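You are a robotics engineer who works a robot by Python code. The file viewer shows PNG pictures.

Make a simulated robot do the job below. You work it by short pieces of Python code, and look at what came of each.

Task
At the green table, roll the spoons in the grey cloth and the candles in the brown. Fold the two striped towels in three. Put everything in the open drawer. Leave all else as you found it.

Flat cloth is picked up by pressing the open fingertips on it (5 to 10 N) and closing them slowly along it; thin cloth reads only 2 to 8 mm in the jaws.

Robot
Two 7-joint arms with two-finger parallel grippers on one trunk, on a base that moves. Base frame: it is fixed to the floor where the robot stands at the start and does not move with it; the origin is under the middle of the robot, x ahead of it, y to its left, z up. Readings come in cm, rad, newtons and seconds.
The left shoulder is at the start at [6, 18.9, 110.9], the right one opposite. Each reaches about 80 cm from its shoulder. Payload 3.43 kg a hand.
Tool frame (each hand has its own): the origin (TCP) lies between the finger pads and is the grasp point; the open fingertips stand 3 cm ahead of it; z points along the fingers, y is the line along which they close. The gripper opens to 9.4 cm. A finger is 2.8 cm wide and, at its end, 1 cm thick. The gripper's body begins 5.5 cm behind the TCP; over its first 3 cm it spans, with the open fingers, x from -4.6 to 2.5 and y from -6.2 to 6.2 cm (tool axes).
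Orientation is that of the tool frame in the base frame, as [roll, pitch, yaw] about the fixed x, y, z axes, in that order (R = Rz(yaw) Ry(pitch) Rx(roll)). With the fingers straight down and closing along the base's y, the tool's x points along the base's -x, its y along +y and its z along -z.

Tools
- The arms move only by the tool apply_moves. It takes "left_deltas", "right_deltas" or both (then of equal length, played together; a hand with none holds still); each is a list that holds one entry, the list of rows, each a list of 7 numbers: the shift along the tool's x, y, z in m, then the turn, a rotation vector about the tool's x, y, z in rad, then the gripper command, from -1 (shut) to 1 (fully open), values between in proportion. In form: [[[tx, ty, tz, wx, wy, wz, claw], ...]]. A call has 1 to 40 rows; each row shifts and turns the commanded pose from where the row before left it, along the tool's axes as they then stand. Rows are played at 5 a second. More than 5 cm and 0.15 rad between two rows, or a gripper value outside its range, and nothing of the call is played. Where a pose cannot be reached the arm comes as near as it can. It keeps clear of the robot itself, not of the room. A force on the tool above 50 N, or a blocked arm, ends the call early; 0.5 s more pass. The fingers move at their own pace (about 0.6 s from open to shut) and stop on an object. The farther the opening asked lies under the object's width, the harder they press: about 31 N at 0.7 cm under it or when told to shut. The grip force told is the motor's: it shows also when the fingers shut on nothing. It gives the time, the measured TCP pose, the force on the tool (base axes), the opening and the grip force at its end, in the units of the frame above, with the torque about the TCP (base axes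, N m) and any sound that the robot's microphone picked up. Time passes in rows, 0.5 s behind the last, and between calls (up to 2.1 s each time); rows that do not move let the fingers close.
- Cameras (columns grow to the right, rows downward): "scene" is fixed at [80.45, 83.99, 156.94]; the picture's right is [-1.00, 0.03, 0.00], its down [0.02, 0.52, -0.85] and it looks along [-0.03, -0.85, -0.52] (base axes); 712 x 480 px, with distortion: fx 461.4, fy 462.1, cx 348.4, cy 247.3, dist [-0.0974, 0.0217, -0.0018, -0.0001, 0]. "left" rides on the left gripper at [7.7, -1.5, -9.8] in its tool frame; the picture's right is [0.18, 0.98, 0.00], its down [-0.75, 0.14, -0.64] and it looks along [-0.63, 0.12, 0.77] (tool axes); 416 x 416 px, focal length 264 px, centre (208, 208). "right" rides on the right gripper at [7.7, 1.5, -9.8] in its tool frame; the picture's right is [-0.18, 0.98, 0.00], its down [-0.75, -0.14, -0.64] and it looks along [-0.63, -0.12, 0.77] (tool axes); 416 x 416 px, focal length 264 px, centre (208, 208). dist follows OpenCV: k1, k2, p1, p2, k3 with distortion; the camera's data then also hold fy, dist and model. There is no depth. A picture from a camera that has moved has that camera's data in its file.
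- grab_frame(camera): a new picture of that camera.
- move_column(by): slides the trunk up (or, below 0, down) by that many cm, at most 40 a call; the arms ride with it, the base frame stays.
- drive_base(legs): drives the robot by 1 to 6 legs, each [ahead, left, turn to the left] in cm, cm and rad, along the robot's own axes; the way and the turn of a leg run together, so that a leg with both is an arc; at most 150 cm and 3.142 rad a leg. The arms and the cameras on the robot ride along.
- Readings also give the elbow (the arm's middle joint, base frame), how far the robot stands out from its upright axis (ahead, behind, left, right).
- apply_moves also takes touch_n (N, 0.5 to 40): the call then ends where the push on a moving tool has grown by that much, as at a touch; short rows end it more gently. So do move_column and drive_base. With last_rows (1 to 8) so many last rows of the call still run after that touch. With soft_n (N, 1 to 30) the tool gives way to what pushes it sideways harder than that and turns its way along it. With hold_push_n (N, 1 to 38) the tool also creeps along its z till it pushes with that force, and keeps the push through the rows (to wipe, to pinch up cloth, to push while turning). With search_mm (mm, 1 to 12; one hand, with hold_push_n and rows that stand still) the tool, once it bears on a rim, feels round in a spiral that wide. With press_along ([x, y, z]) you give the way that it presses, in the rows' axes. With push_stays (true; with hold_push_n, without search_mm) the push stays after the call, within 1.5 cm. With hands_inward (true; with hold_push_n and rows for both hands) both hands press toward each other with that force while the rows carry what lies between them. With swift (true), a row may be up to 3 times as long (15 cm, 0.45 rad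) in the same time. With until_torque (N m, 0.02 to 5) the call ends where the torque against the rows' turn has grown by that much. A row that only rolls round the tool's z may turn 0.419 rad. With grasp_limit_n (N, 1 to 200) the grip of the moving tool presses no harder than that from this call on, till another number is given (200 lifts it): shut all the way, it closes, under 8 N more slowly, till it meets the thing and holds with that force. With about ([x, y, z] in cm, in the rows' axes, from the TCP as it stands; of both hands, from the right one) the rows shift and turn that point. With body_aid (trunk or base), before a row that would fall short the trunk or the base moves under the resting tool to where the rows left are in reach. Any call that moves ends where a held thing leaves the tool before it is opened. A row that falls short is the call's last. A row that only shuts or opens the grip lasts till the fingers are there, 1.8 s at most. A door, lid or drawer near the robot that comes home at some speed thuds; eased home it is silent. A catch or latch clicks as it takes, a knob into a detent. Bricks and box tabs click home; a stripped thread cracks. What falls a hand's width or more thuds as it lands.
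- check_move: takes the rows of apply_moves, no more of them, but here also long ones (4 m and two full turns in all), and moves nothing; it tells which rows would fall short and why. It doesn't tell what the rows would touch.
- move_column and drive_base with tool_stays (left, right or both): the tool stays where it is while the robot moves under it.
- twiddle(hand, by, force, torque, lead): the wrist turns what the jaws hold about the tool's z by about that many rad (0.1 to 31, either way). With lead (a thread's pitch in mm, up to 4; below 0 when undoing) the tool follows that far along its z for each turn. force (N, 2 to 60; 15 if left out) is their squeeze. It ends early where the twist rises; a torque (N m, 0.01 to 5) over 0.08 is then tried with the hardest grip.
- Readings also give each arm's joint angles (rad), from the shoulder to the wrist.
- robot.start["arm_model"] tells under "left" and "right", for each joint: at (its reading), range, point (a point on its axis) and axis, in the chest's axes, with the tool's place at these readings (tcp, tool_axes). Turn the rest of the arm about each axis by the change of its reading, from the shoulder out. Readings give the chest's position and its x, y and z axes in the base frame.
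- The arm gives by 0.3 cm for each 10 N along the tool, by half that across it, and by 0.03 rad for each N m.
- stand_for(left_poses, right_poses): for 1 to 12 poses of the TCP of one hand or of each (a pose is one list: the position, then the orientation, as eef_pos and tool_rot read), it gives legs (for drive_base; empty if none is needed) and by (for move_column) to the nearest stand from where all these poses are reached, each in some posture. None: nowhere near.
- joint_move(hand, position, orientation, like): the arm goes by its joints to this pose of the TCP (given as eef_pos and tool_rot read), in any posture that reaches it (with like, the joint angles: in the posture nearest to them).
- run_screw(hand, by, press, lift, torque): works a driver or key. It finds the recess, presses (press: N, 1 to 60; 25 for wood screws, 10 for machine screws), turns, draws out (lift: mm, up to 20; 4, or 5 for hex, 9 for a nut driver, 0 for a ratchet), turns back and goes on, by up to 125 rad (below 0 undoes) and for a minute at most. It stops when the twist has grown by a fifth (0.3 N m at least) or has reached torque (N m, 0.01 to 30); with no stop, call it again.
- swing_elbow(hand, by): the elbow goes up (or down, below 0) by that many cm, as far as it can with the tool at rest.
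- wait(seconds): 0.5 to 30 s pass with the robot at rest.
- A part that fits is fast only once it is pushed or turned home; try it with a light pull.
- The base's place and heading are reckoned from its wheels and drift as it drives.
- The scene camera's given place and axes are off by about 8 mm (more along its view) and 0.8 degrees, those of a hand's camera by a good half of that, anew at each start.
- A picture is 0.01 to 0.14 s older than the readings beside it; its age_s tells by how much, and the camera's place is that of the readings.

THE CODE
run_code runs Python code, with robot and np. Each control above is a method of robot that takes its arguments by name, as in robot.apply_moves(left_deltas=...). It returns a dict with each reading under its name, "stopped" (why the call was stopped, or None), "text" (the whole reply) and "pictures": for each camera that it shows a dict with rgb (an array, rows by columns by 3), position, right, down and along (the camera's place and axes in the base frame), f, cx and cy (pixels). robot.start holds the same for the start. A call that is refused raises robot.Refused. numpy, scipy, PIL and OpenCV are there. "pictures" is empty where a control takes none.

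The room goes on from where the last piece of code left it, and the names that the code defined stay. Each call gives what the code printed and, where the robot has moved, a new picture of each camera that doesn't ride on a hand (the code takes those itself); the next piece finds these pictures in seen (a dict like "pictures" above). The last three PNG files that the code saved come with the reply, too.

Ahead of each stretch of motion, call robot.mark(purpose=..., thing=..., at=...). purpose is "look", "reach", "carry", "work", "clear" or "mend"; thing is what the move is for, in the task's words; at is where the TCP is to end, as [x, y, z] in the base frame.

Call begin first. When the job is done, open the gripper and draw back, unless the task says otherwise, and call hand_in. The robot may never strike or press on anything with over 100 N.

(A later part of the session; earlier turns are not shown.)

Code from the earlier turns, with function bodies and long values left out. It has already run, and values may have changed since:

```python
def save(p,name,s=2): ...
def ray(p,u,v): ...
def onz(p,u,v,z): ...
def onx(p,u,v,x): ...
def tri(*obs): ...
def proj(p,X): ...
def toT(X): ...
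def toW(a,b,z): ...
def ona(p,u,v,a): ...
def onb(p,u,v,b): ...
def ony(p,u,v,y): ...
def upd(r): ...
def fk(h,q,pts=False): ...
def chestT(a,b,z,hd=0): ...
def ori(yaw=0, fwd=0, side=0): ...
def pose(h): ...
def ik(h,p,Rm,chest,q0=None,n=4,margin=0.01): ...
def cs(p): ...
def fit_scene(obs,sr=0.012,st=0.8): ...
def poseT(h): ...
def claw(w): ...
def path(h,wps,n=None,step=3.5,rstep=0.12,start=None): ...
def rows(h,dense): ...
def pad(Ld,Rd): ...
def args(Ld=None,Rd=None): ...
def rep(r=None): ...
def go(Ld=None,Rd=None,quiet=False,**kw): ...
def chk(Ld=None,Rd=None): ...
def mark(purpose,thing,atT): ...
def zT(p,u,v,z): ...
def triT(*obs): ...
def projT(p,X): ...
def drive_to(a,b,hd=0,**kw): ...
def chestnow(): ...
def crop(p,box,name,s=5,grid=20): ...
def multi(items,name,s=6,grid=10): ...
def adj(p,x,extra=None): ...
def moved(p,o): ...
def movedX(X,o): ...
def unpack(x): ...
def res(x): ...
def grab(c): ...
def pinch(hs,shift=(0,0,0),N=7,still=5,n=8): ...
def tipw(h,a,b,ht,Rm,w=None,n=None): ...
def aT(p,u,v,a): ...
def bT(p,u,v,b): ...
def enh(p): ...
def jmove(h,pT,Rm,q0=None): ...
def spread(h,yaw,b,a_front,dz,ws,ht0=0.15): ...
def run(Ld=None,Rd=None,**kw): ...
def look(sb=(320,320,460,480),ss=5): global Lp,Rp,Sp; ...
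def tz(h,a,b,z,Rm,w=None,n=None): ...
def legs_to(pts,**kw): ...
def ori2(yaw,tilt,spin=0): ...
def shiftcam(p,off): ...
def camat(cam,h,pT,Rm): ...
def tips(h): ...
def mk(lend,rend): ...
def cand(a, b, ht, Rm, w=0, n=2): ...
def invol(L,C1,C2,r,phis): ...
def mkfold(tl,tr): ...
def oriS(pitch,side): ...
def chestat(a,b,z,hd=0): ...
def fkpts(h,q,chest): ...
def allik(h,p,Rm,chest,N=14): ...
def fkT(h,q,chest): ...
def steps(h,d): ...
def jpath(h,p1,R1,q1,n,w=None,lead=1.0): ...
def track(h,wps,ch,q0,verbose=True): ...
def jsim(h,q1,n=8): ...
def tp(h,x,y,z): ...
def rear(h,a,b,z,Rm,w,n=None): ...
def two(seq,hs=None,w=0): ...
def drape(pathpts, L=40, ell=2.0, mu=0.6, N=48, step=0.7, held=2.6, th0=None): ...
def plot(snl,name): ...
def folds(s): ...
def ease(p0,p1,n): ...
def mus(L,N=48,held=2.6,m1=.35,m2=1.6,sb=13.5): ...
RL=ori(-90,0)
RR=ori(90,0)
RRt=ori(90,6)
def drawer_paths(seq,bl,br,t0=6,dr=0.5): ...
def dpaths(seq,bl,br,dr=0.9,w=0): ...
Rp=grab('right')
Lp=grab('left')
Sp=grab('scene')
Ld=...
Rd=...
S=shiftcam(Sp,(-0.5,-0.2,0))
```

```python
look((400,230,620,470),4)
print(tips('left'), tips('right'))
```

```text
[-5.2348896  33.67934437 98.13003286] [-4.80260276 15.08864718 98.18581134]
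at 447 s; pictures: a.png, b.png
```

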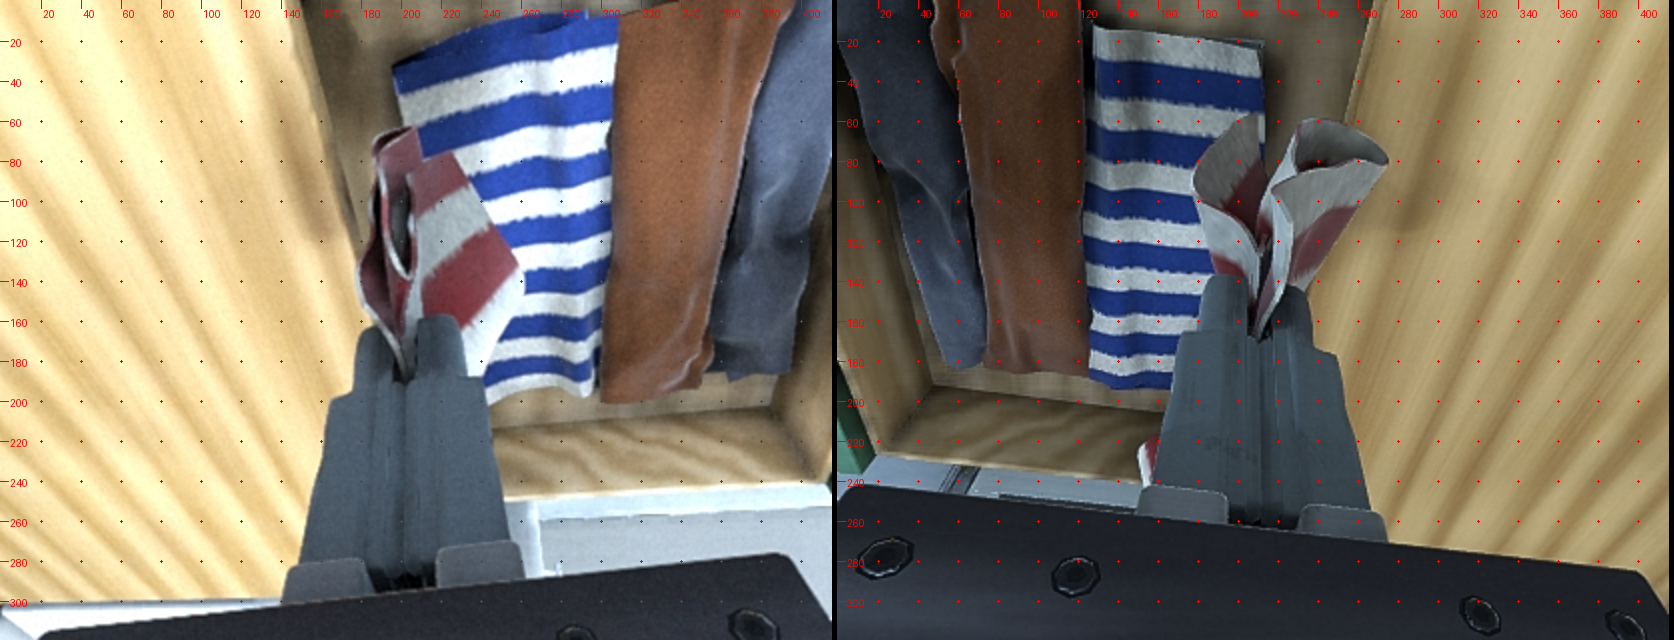

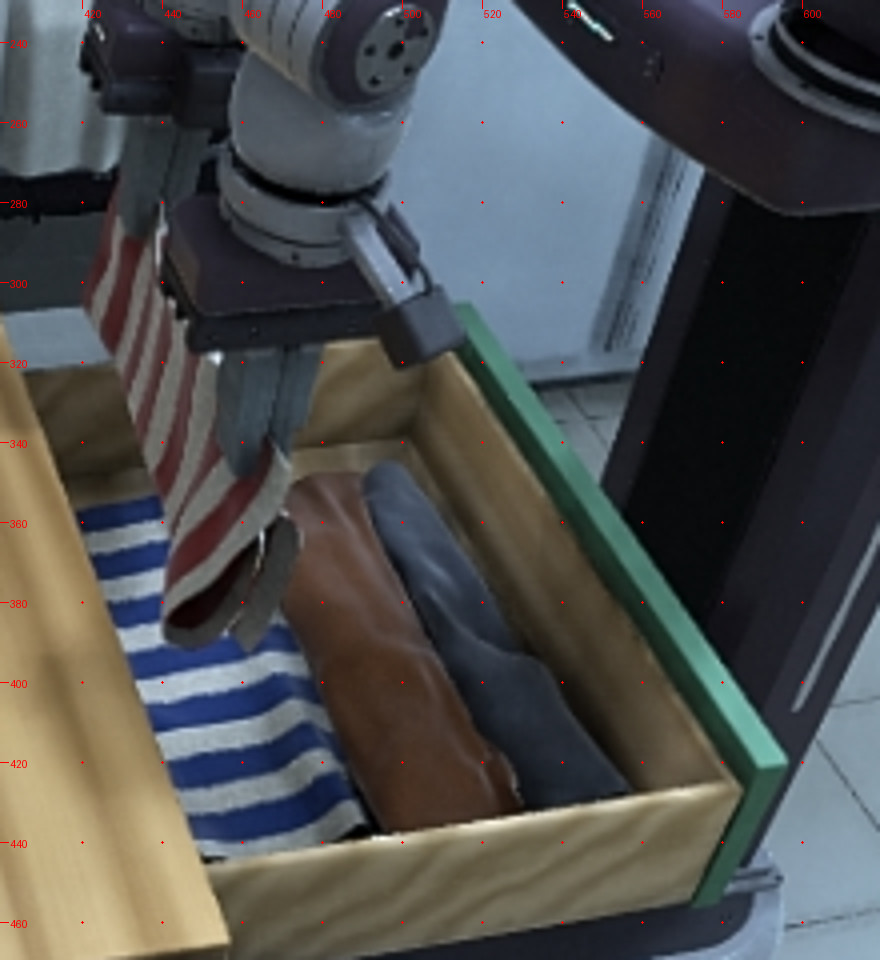

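```python
mark('carry','red striped towel',(-13,33.6,78))
Ld,Rd=dpaths([(-6.3,95,0,2),(-6.4,87,0,4),(-5.3,84.6,0,2),(-4.2,83.4,0,2)],bl=33.6,br=15.1,dr=0.9)
r=run(Ld,Rd)
look((400,290,600,470),5)
print(tips('left'), tips('right'))
```

```text
left T [-4.16 33.56 86.36] z [-0.  0. -1.] y [ 1. -0. -0.] open 0.39 grip 31.1 F [ 0.2 -0.1  0.1] q [ 0.29  0.84  0.44  1.59 -0.    0.27 -1.86]
right T [-3.29 15.05 86.61] z [ 0.  0. -1.] y [-1. -0. -0.] open 0.42 grip 2.8 F [ 0.5  1.  -0.4] q [-0.67  1.05  0.37  1.1   0.    0.62 -0.9 ]
[-4.16140357 33.56217627 83.36000053] [-3.28480177 15.05511514 83.61000625]
at 451 s; pictures: scene, a.png, b.png
```

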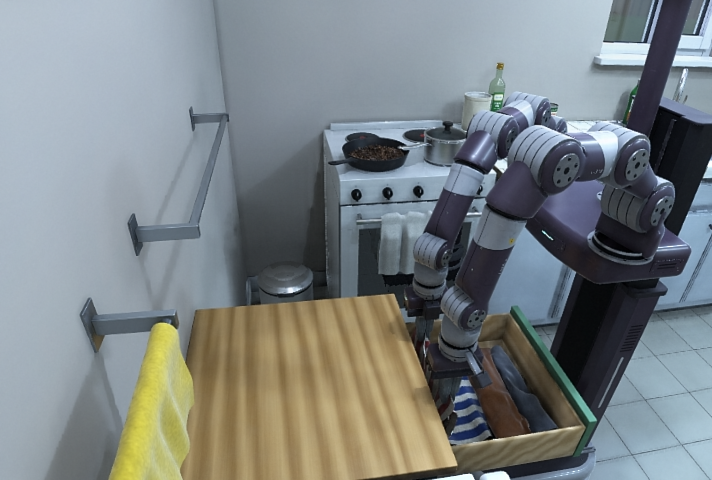

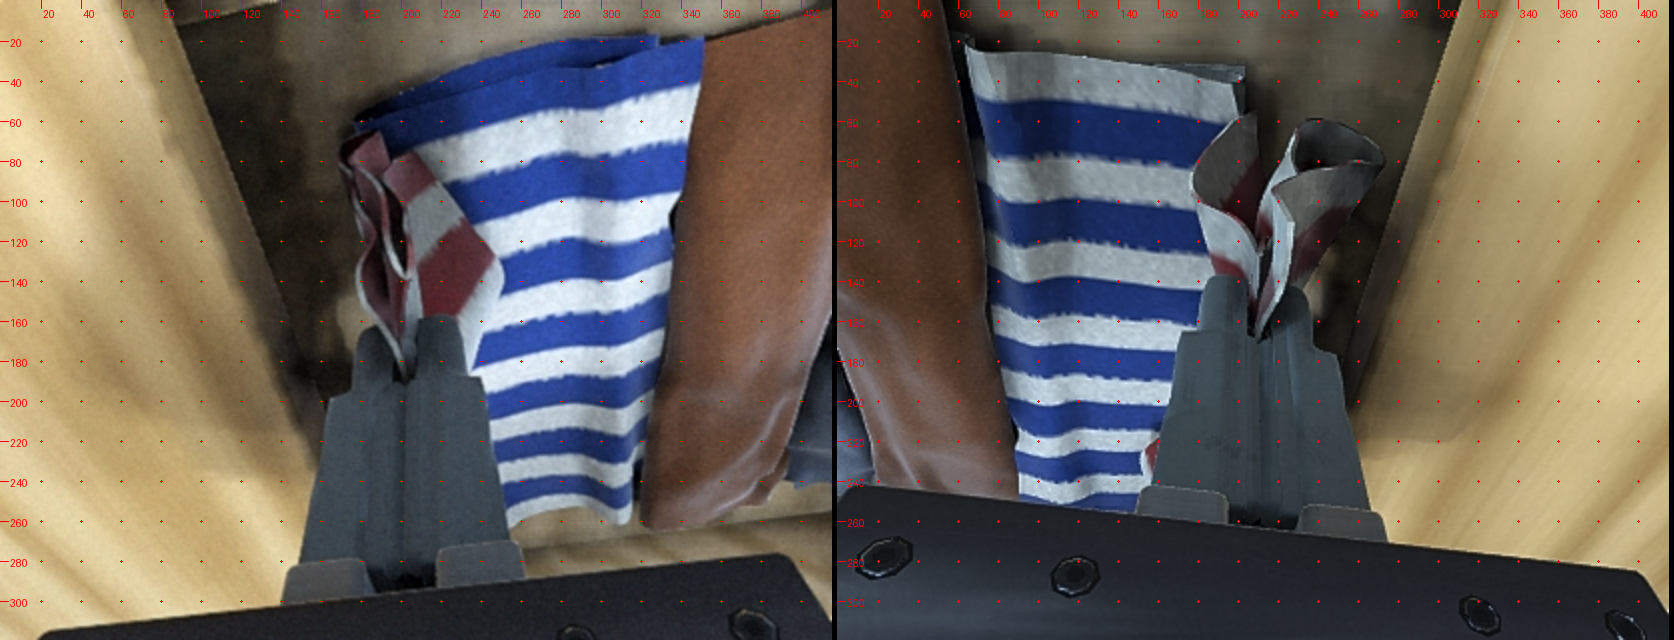

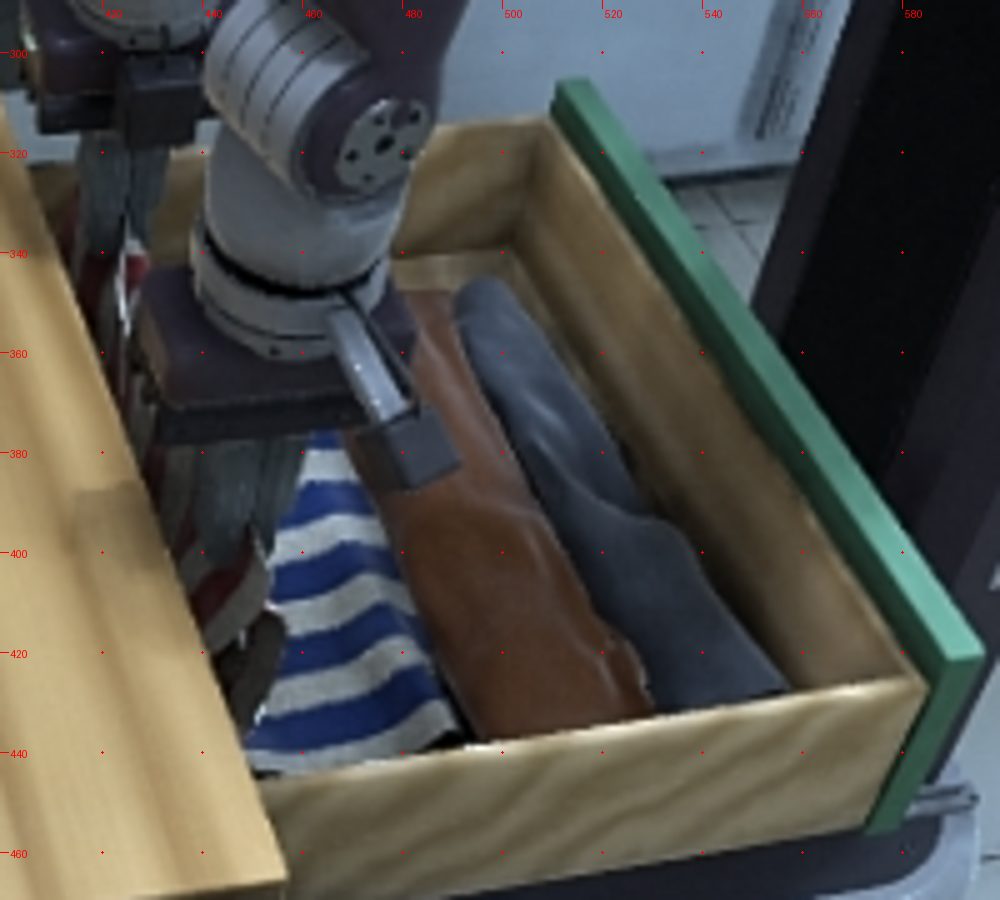

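```python
Ld,Rd=dpaths([(-4.8,82.0,0,2),(-6.8,80.3,0,2),(-10,77.8,2,3),(-12.8,75.3,7,3)],bl=33.6,br=15.1,dr=0.9)
r=run(Ld,Rd)
look((400,290,600,470),5)
print(tips('left'), tips('right'))
```

```text
left T [-13.18  33.61  78.39] z [ 0.12  0.   -0.99] y [0.99 0.   0.12] open 0.39 grip 31.3 F [ 0.2 -0.6  0.2] q [ 0.4   0.65  1.09  1.41 -0.35 -0.13 -1.62]
right T [-12.25  15.15  78.44] z [ 0.12 -0.   -0.99] y [-0.99 -0.   -0.12] open 0.42 grip 3.5 F [ 0.7  1.4 -0.3] q [-0.85  1.    0.63  1.21 -0.39  0.24 -0.34]
[-12.81375434  33.62481631  75.41252862] [-11.89719191  15.13433321  75.46109544]
at 454 s; pictures: scene, a.png, b.png
```

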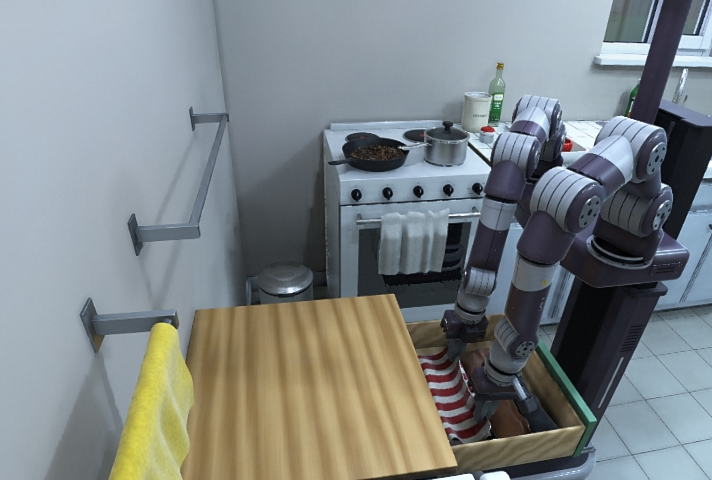

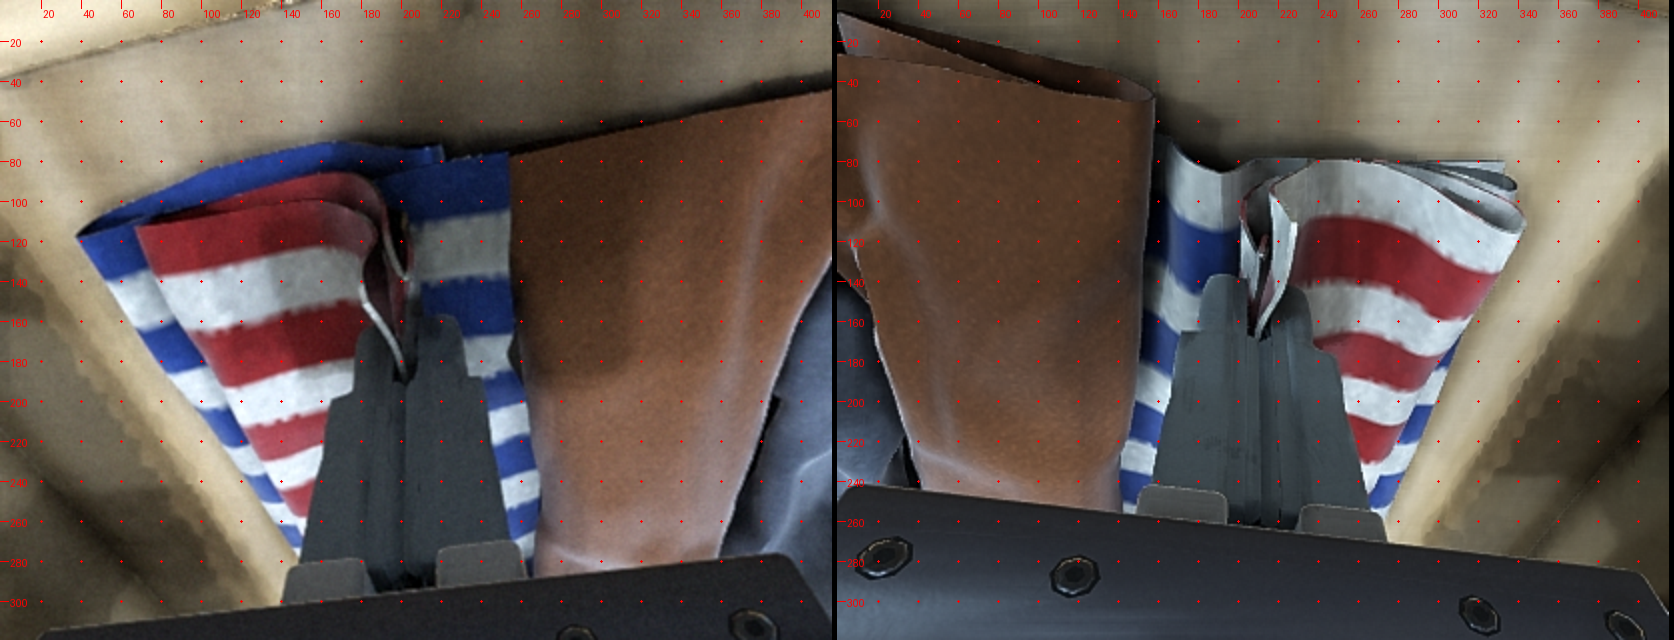

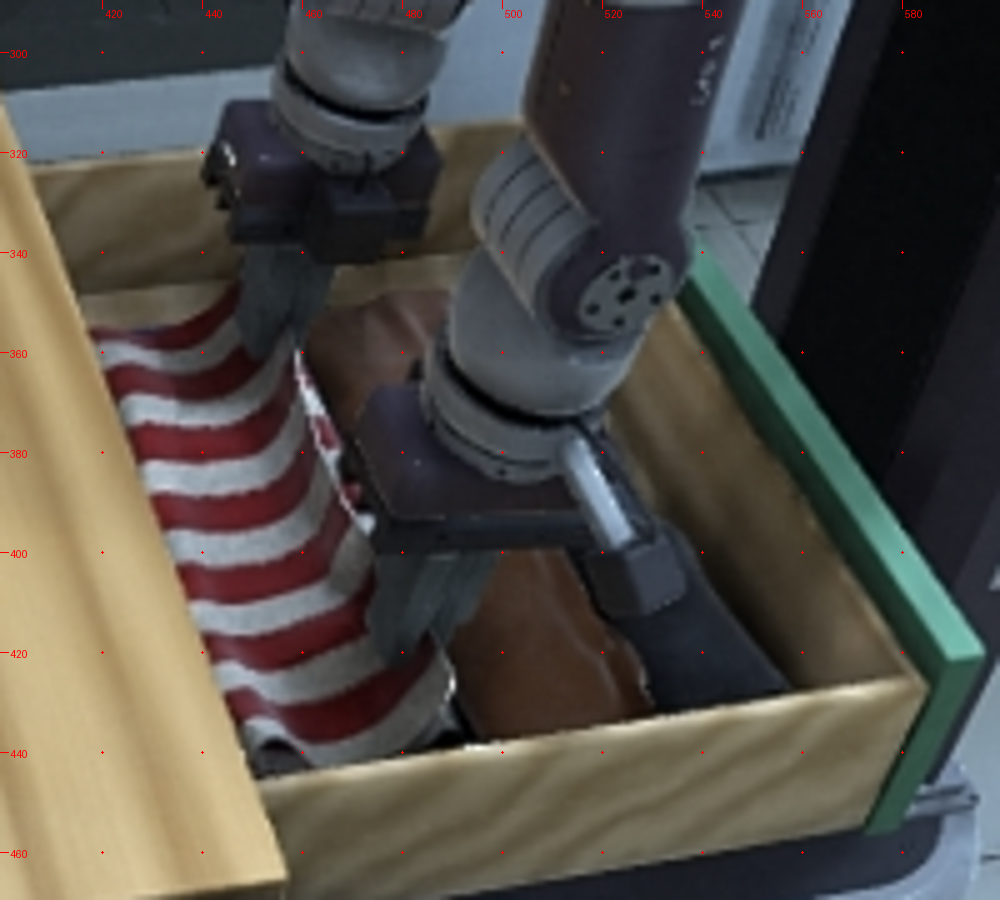

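```python
mark('clear','red striped towel',(-16.5,33.6,90))
Ld=path('left',[tz('left',-13.0,33.6,75.1,ori(-90,7),0,1),tz('left',-14.4,33.6,75.1,ori(-90,7),3.0,3),tz('left',-18.2,33.6,75.4,ori(-90,5),3.0,4),tz('left',-18.6,33.6,78.5,ori(-90,2),3.0,2),tz('left',-16.5,33.6,87,ori(-90,0),3.0,3)])
Rd=path('right',[tz('right',-12.1,15.1,75.2,ori(90,7),0,1),tz('right',-13.5,15.1,75.2,ori(90,7),3.0,3),tz('right',-17.3,15.1,75.5,ori(90,5),3.0,4),tz('right',-17.7,15.1,78.6,ori(90,2),3.0,2),tz('right',-15.6,15.1,87.2,ori(90,0),3.0,3)])
r=run(Ld,Rd)
look((400,290,600,470),5)
print(tips('left'), tips('right'))
```

```text
left T [-16.49  33.69  90.03] z [ 0.   -0.01 -1.  ] y [ 1. -0.  0.] open 3.02 grip 0.0 F [ 0.3 -0.   0.3] q [ 0.42  0.57  0.47  2.11 -0.39 -0.01 -1.61]
right T [-15.64  15.01  90.25] z [ 0.01  0.   -1.  ] y [-1.    0.01 -0.01] open 3.02 grip 0.0 F [ 0.5  0.9 -0.6] q [-0.87  0.67  0.52  1.56 -0.01  0.38 -0.68]
[-16.48520229  33.67086631  87.0300578 ] [-15.61761712  15.01650683  87.25012425]
at 457 s; pictures: scene, a.png, b.png
```

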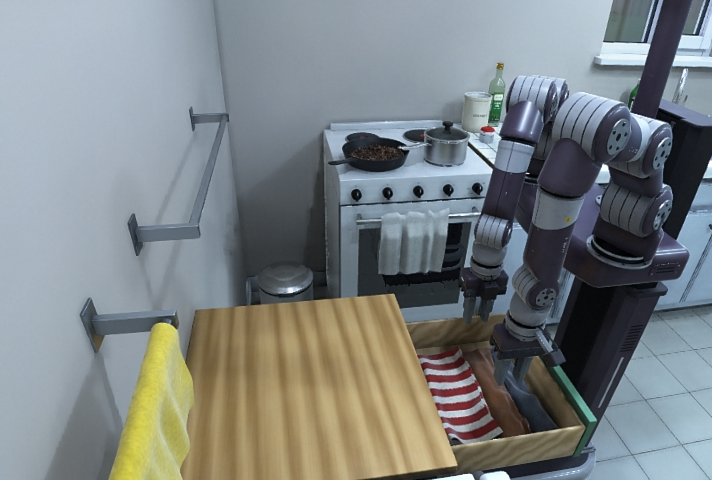

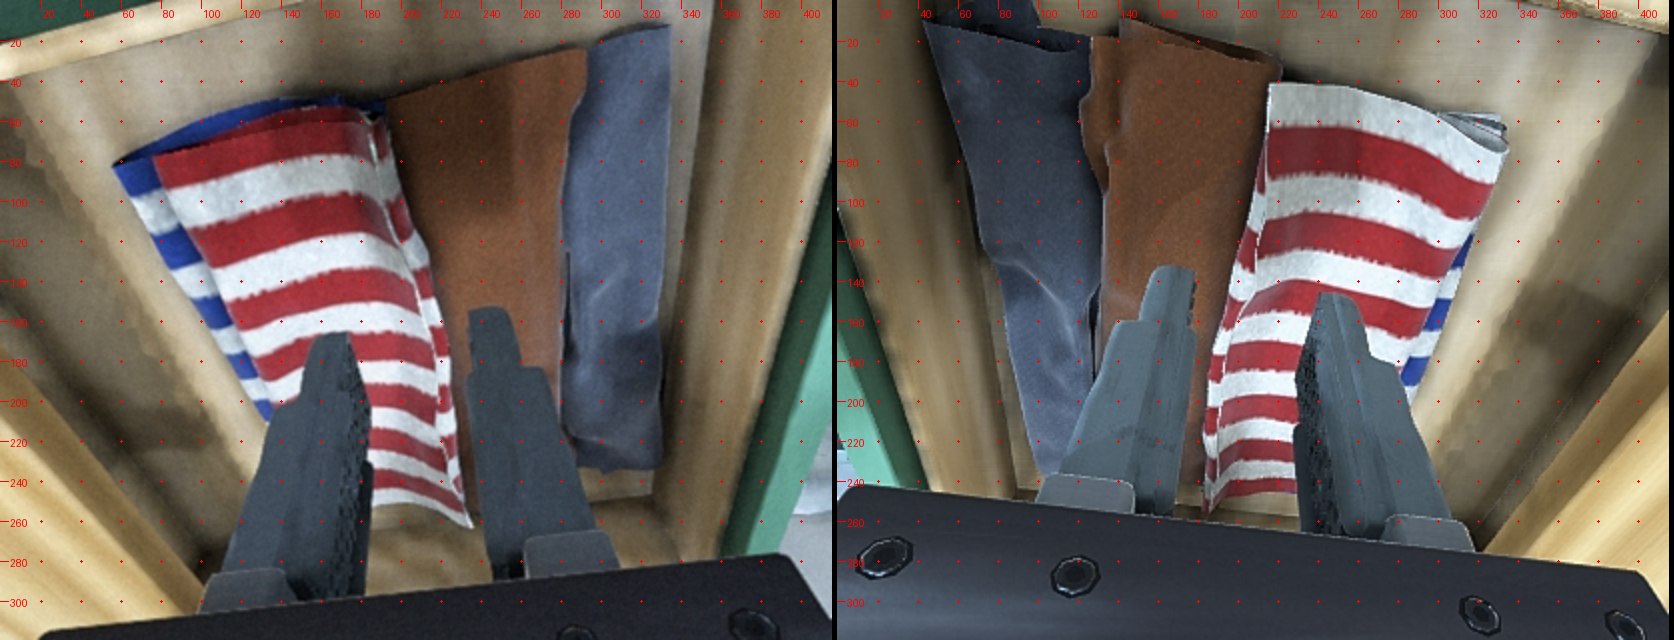

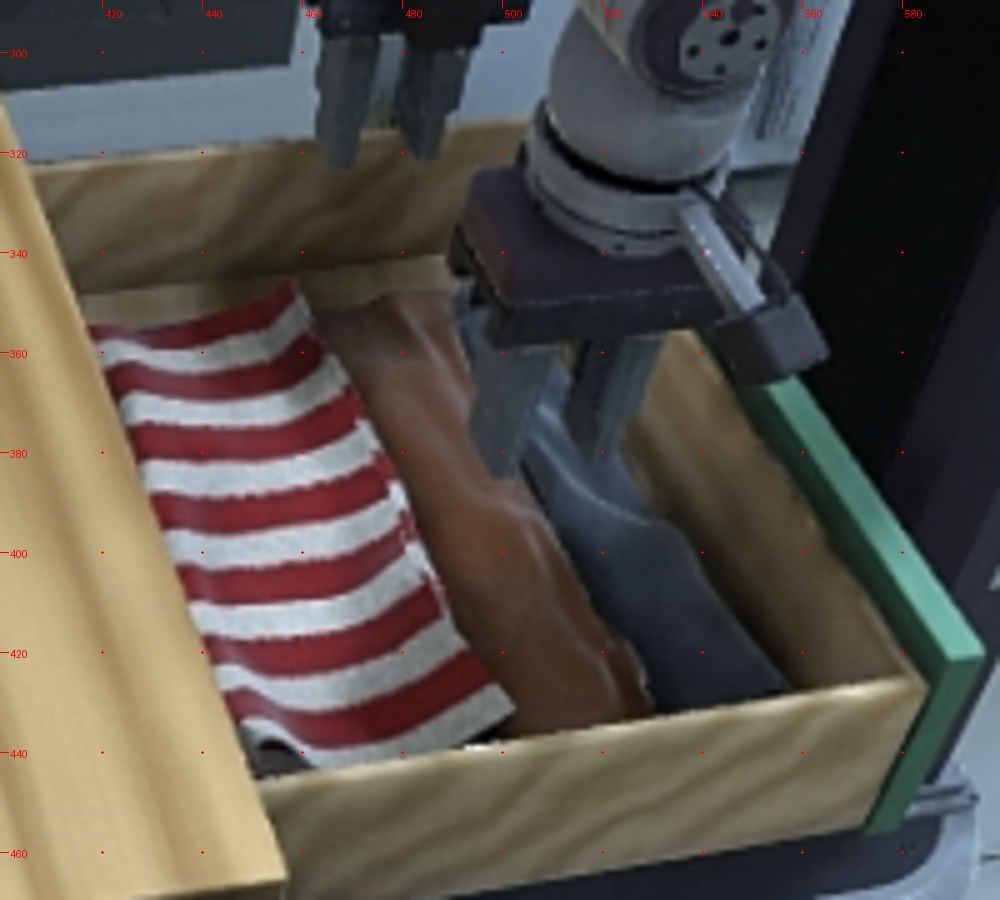

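```python
crop(Rp,(50,30,250,280),'a.png',5,10)
crop(Lp,(170,20,350,280),'b.png',5,10)
crop(Sp,(410,335,520,450),'c.png',9,10)
```

```text
at 457 s; pictures: a.png, b.png, c.png
```

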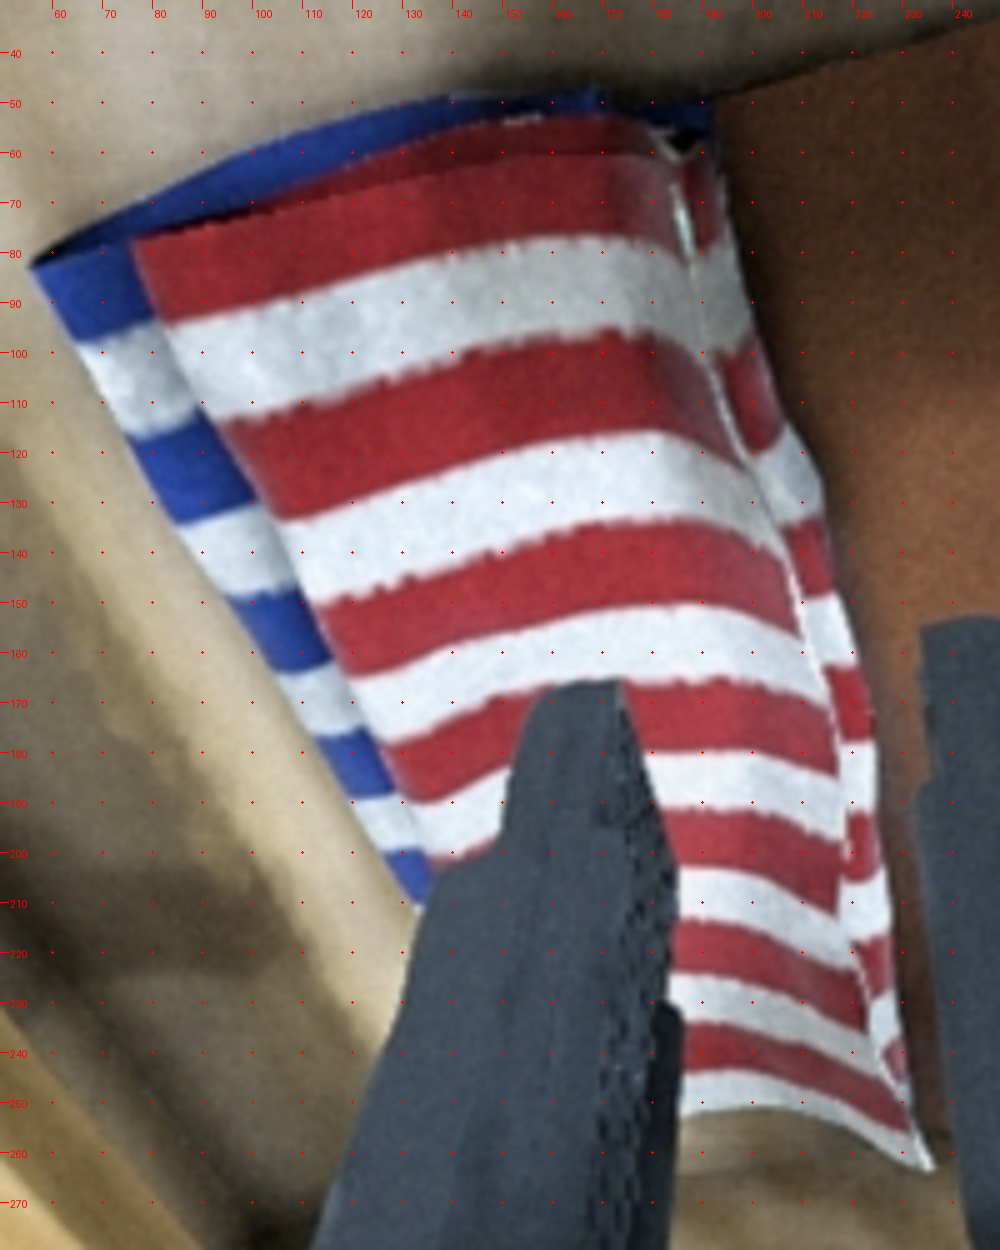

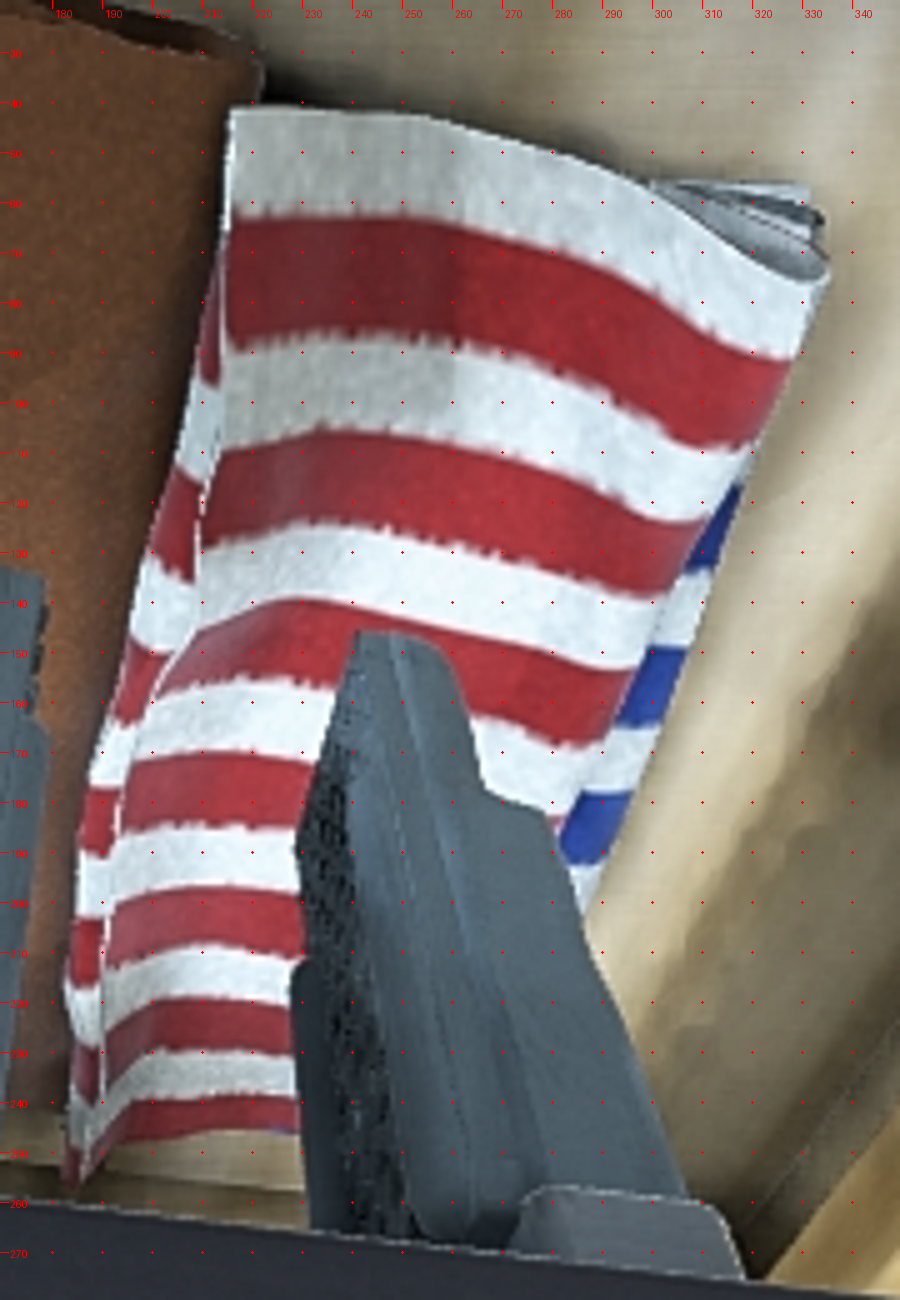

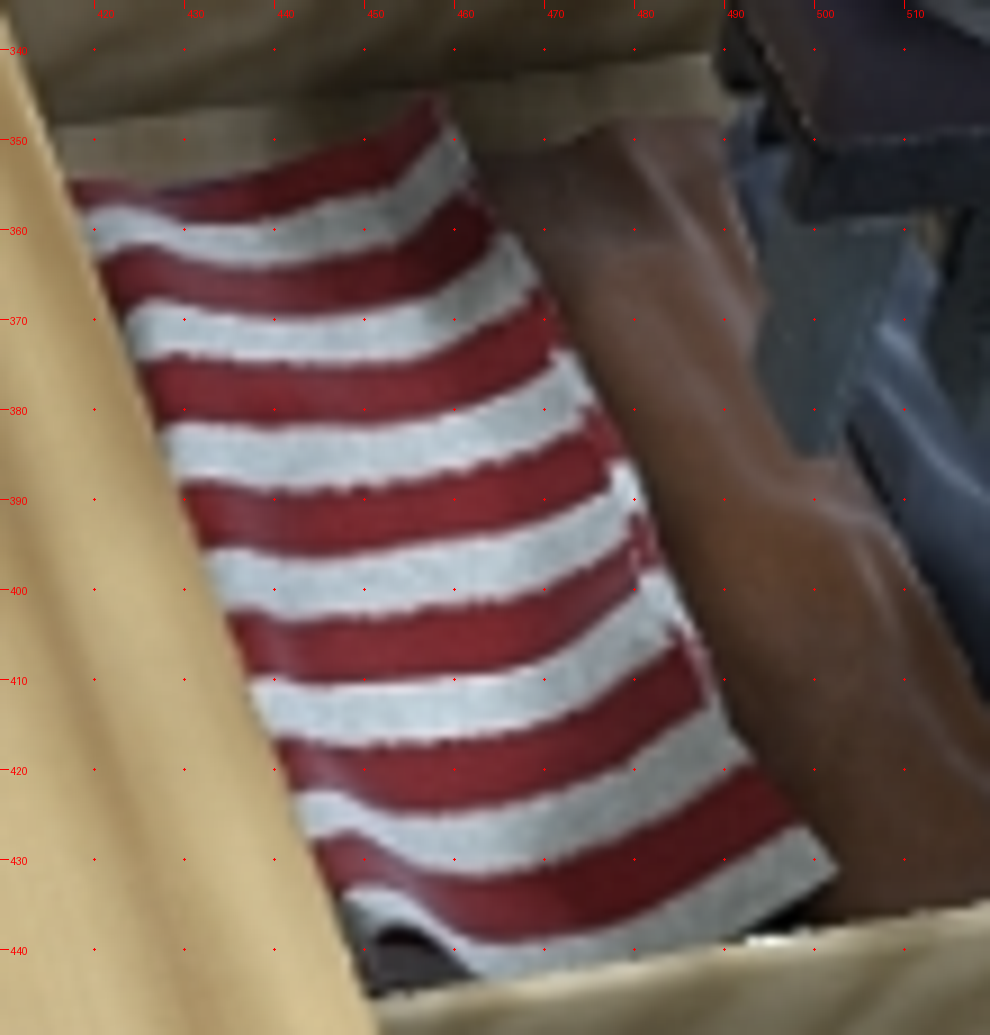

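```python
S2=shiftcam(Sp,(-0.5,-0.2,0))
print('near right',triT((Rp,184,63),(Lp,186,257)),triT((Rp,184,63),(S2,458,345)))
print('near left',triT((Rp,236,263),(Lp,216,42)),triT((Lp,216,42),(S2,502.5,431)))
for (u,v) in [(76,78),(110,70),(140,63),(165,60)]: print((u,v),zT(Rp,u,v,73.5))
for (u,v) in [(335,72),(300,56),(260,44)]: print((u,v),zT(Lp,u,v,73.5),zT(Lp,u,v,74.5))
for (u,v) in [(418,355),(430,355.5),(440,354),(450,350),(458,345)]: print((u,v),bT(S2,u,v,10.9))
for (u,v) in [(450,438),(455,438),(462,443),(480,443),(490,438),(502.5,431)]: print((u,v),bT(S2,u,v,37.7))
```

```text
near right (array([-14.85,  11.07,  75.59]), [0.59, 0.59]) (array([-14.84,  11.26,  76.07]), [0.6, 0.6])
near left (array([-15.86,  37.43,  75.22]), [0.6, 0.6]) (array([-16.53,  37.58,  75.99]), [0.04, 0.04])
(76, 78) [-3.95 10.76 73.5 ]
(110, 70) [-7.3  10.72 73.5 ]
(140, 63) [-10.16  10.69  73.5 ]
(165, 60) [-12.4   10.88  73.5 ]
(335, 72) [-5.34 36.87 73.5 ] [-5.82 37.03 74.5 ]
(300, 56) [-8.96 37.5  73.5 ] [-9.3  37.63 74.5 ]
(260, 44) [-12.67  37.74  73.5 ] [-12.86  37.86  74.5 ]
(418, 355) [-5.4 10.9 73.2]
(430, 355.5) [-8.6 10.9 72.6]
(440, 354) [-11.3  10.9  72.8]
(450, 350) [-13.8  10.9  73.9]
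(458, 345) [-15.7  10.9  75.4]
(450, 438) [-5.1 37.7 76. ]
(455, 438) [-6.2 37.7 75.8]
(462, 443) [-8.1 37.7 73.7]
(480, 443) [-12.2  37.7  72.9]
(490, 438) [-14.1  37.7  74.2]
(502.5, 431) [-16.5  37.7  76.1]
at 457 s; pictures: none, as the robot has not moved
```

```python
print('fold 5/6',triT((Rp,216,149),(Lp,185,203)))
print('fold 7/8',triT((Rp,224,178),(Lp,187,177)))
print('fold 9/10',triT((Rp,227,205),(Lp,196,148)))
print('hem 3/4',triT((Rp,199,123),(Lp,190,229)))
print('hem 5/6',triT((Rp,210,157),(Lp,190.5,212)))
print('hem 7/8',triT((Rp,217,185),(Lp,193.5,185)))
print('hem 9/10',triT((Rp,217,213),(Lp,201,158)))
print('loop',triT((Lp,328,75),(S2,452,437)))
for z in (73,74,75): print(z,[np.round(projT(Rp,(a,12,z)),0) for a in (-13,-14,-15,-16)])
```

```text
fold 5/6 (array([-16.07,  19.77,  74.17]), [0.68, 0.68])
fold 7/8 (array([-16.34,  23.57,  74.04]), [0.67, 0.67])
fold 9/10 (array([-16.  ,  27.47,  74.14]), [0.56, 0.56])
hem 3/4 (array([-14.98,  16.31,  75.16]), [0.63, 0.63])
hem 5/6 (array([-15.38,  19.75,  75.7 ]), [0.61, 0.61])
hem 7/8 (array([-15.53,  23.49,  75.33]), [0.67, 0.67])
hem 9/10 (array([-15.09,  27.2 ,  75.68]), [0.87, 0.87])
loop (array([-6.21, 36.6 , 74.45]), [0.1, 0.1])
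73 [array([176.,  71.]), array([186.,  69.]), array([197.,  67.]), array([208.,  64.])]
74 [array([174.,  74.]), array([185.,  71.]), array([196.,  69.]), array([208.,  67.])]
75 [array([173.,  77.]), array([184.,  74.]), array([196.,  72.]), array([207.,  69.])]
at 457 s; pictures: none, as the robot has not moved
```

```python
seq=[(-12.4,80,3,3),(-12.0,76.0,9,3),(-13.0,74.2,12,2),(-15.0,74.2,12,3),(-16.2,74.55,12,2),(-16.2,74.55,12,1)]
Ld,Rd=dpaths(seq,bl=34.6,br=14.0,dr=0.9)
for D in (Ld,Rd):
    for i in range(len(D)):
        if i>=2: D[i]=(D[i][0],D[i][1],claw(0))
print(robot.check_move(**args(Ld,Rd))['text'])
mark('work','red striped towel',(-16.8,34.6,77.5))
r=run(Ld,Rd)
look((400,290,600,470),5)
print(tips('left'), tips('right'))
```

```text
every row is in reach
left T [-16.86  34.6   77.49] z [ 0.21  0.   -0.98] y [ 0.98 -0.    0.21] open 0.0 grip 22.3 F [ 0.4 -0.3  0.3] q [ 0.53  0.77  0.96  1.63 -0.25 -0.42 -1.87]
right T [-16.    14.02  77.71] z [ 0.2  -0.   -0.98] y [-0.98 -0.   -0.2 ] open 0.0 grip 23.8 F [ 0.6  0.6 -0.1] q [-0.95  0.78  1.06  1.02 -0.84  0.23  0.2 ]
[-16.23545703  34.61431534  74.55568943] [-15.38276795  14.00568554  74.77321621]
at 460 s; pictures: scene, a.png, b.png
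```

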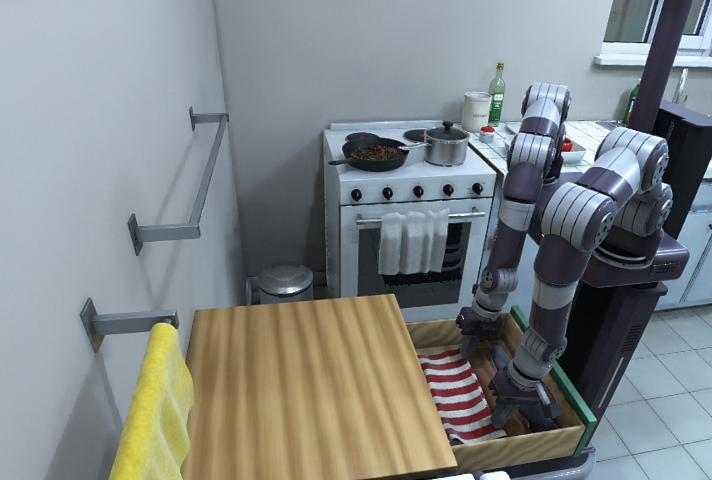

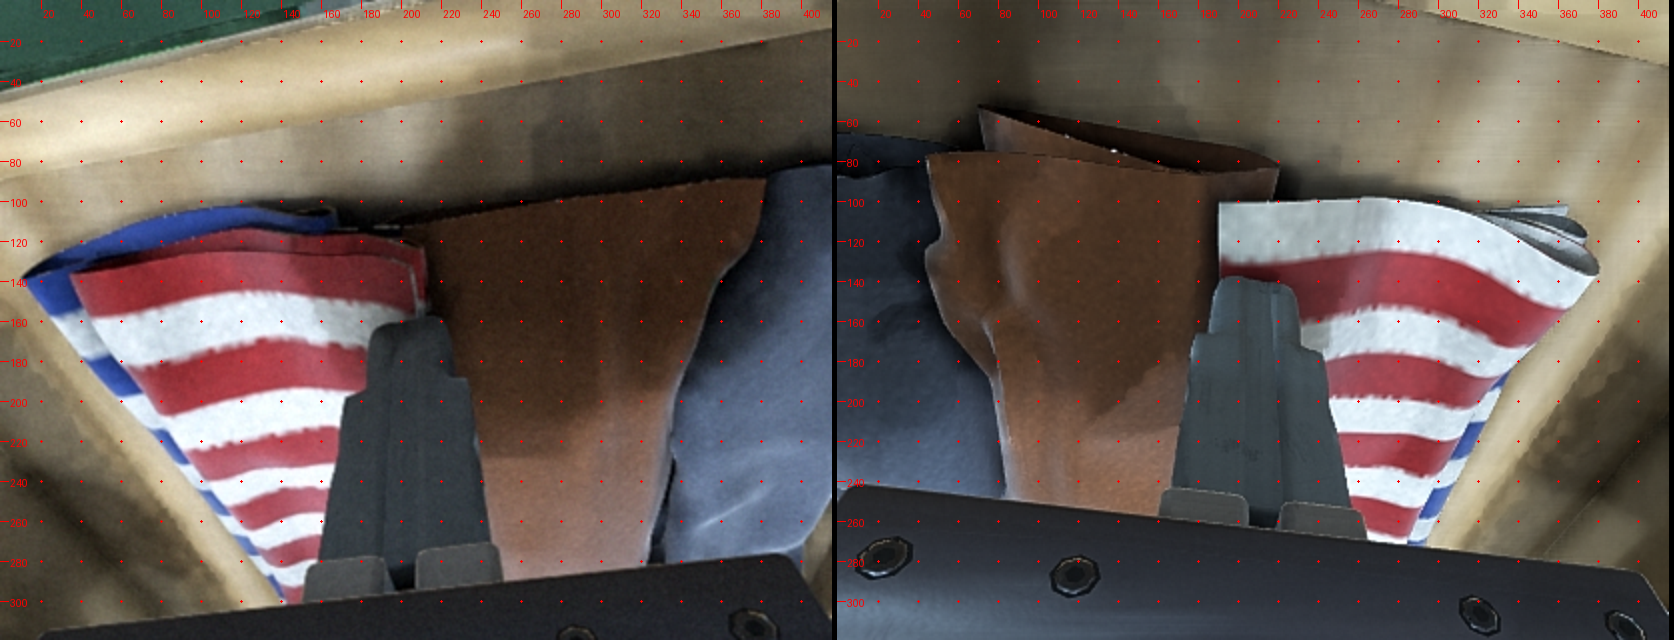

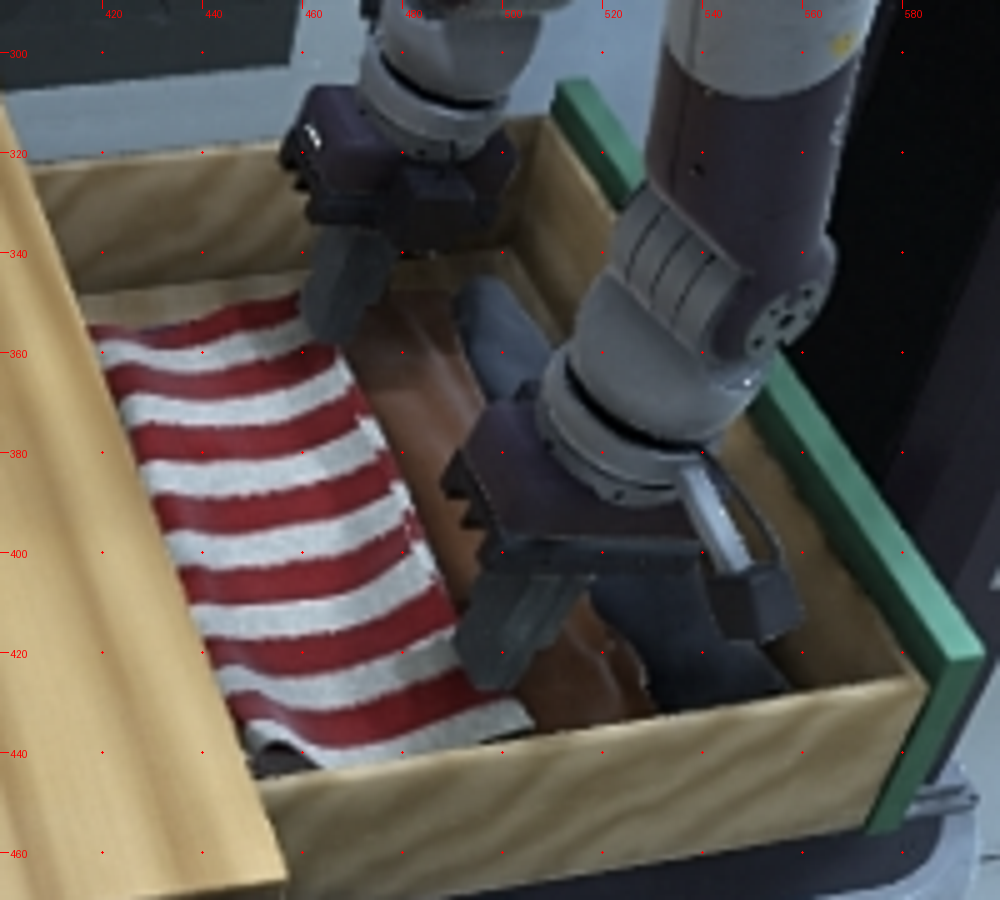

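```python
Ld=path('left',[tz('left',-16.6,34.6,78,ori(-90,9),0,2),tz('left',-15.5,34.6,88,ori(-90,0),5,3),tz('left',-14,34.6,99,ori(-90,0),9.4,4)])
Rd=path('right',[tz('right',-15.7,14,78.2,ori(90,9),0,2),tz('right',-14.6,14,88.2,ori(90,0),5,3),tz('right',-13.1,14,99.2,ori(90,0),9.4,4)])
print(robot.check_move(**args(Ld,Rd))['text'])
mark('clear','red striped towel',(-14,34.6,102))
r=run(Ld,Rd)
look((400,290,600,470),5)
print(tips('left'), tips('right'))
```

```text
every row is in reach
left T [-13.93  34.63 102.04] z [-0. -0. -1.] y [ 1. -0. -0.] open 9.41 grip 0.0 F [ 0.1 -0.   0.4] q [ 0.42  0.56 -0.15  2.4   0.01  0.34 -2.  ]
right T [-13.04  13.93 102.16] z [ 0.  0. -1.] y [-1. -0. -0.] open 9.41 grip 0.0 F [ 0.7  0.6 -0.4] q [-0.8   0.5   0.34  1.67 -0.    0.63 -0.77]
[-13.93345131  34.61619598  99.04001375] [-13.02838216  13.93503201  99.16002536]
at 463 s; pictures: scene, a.png, b.png
```

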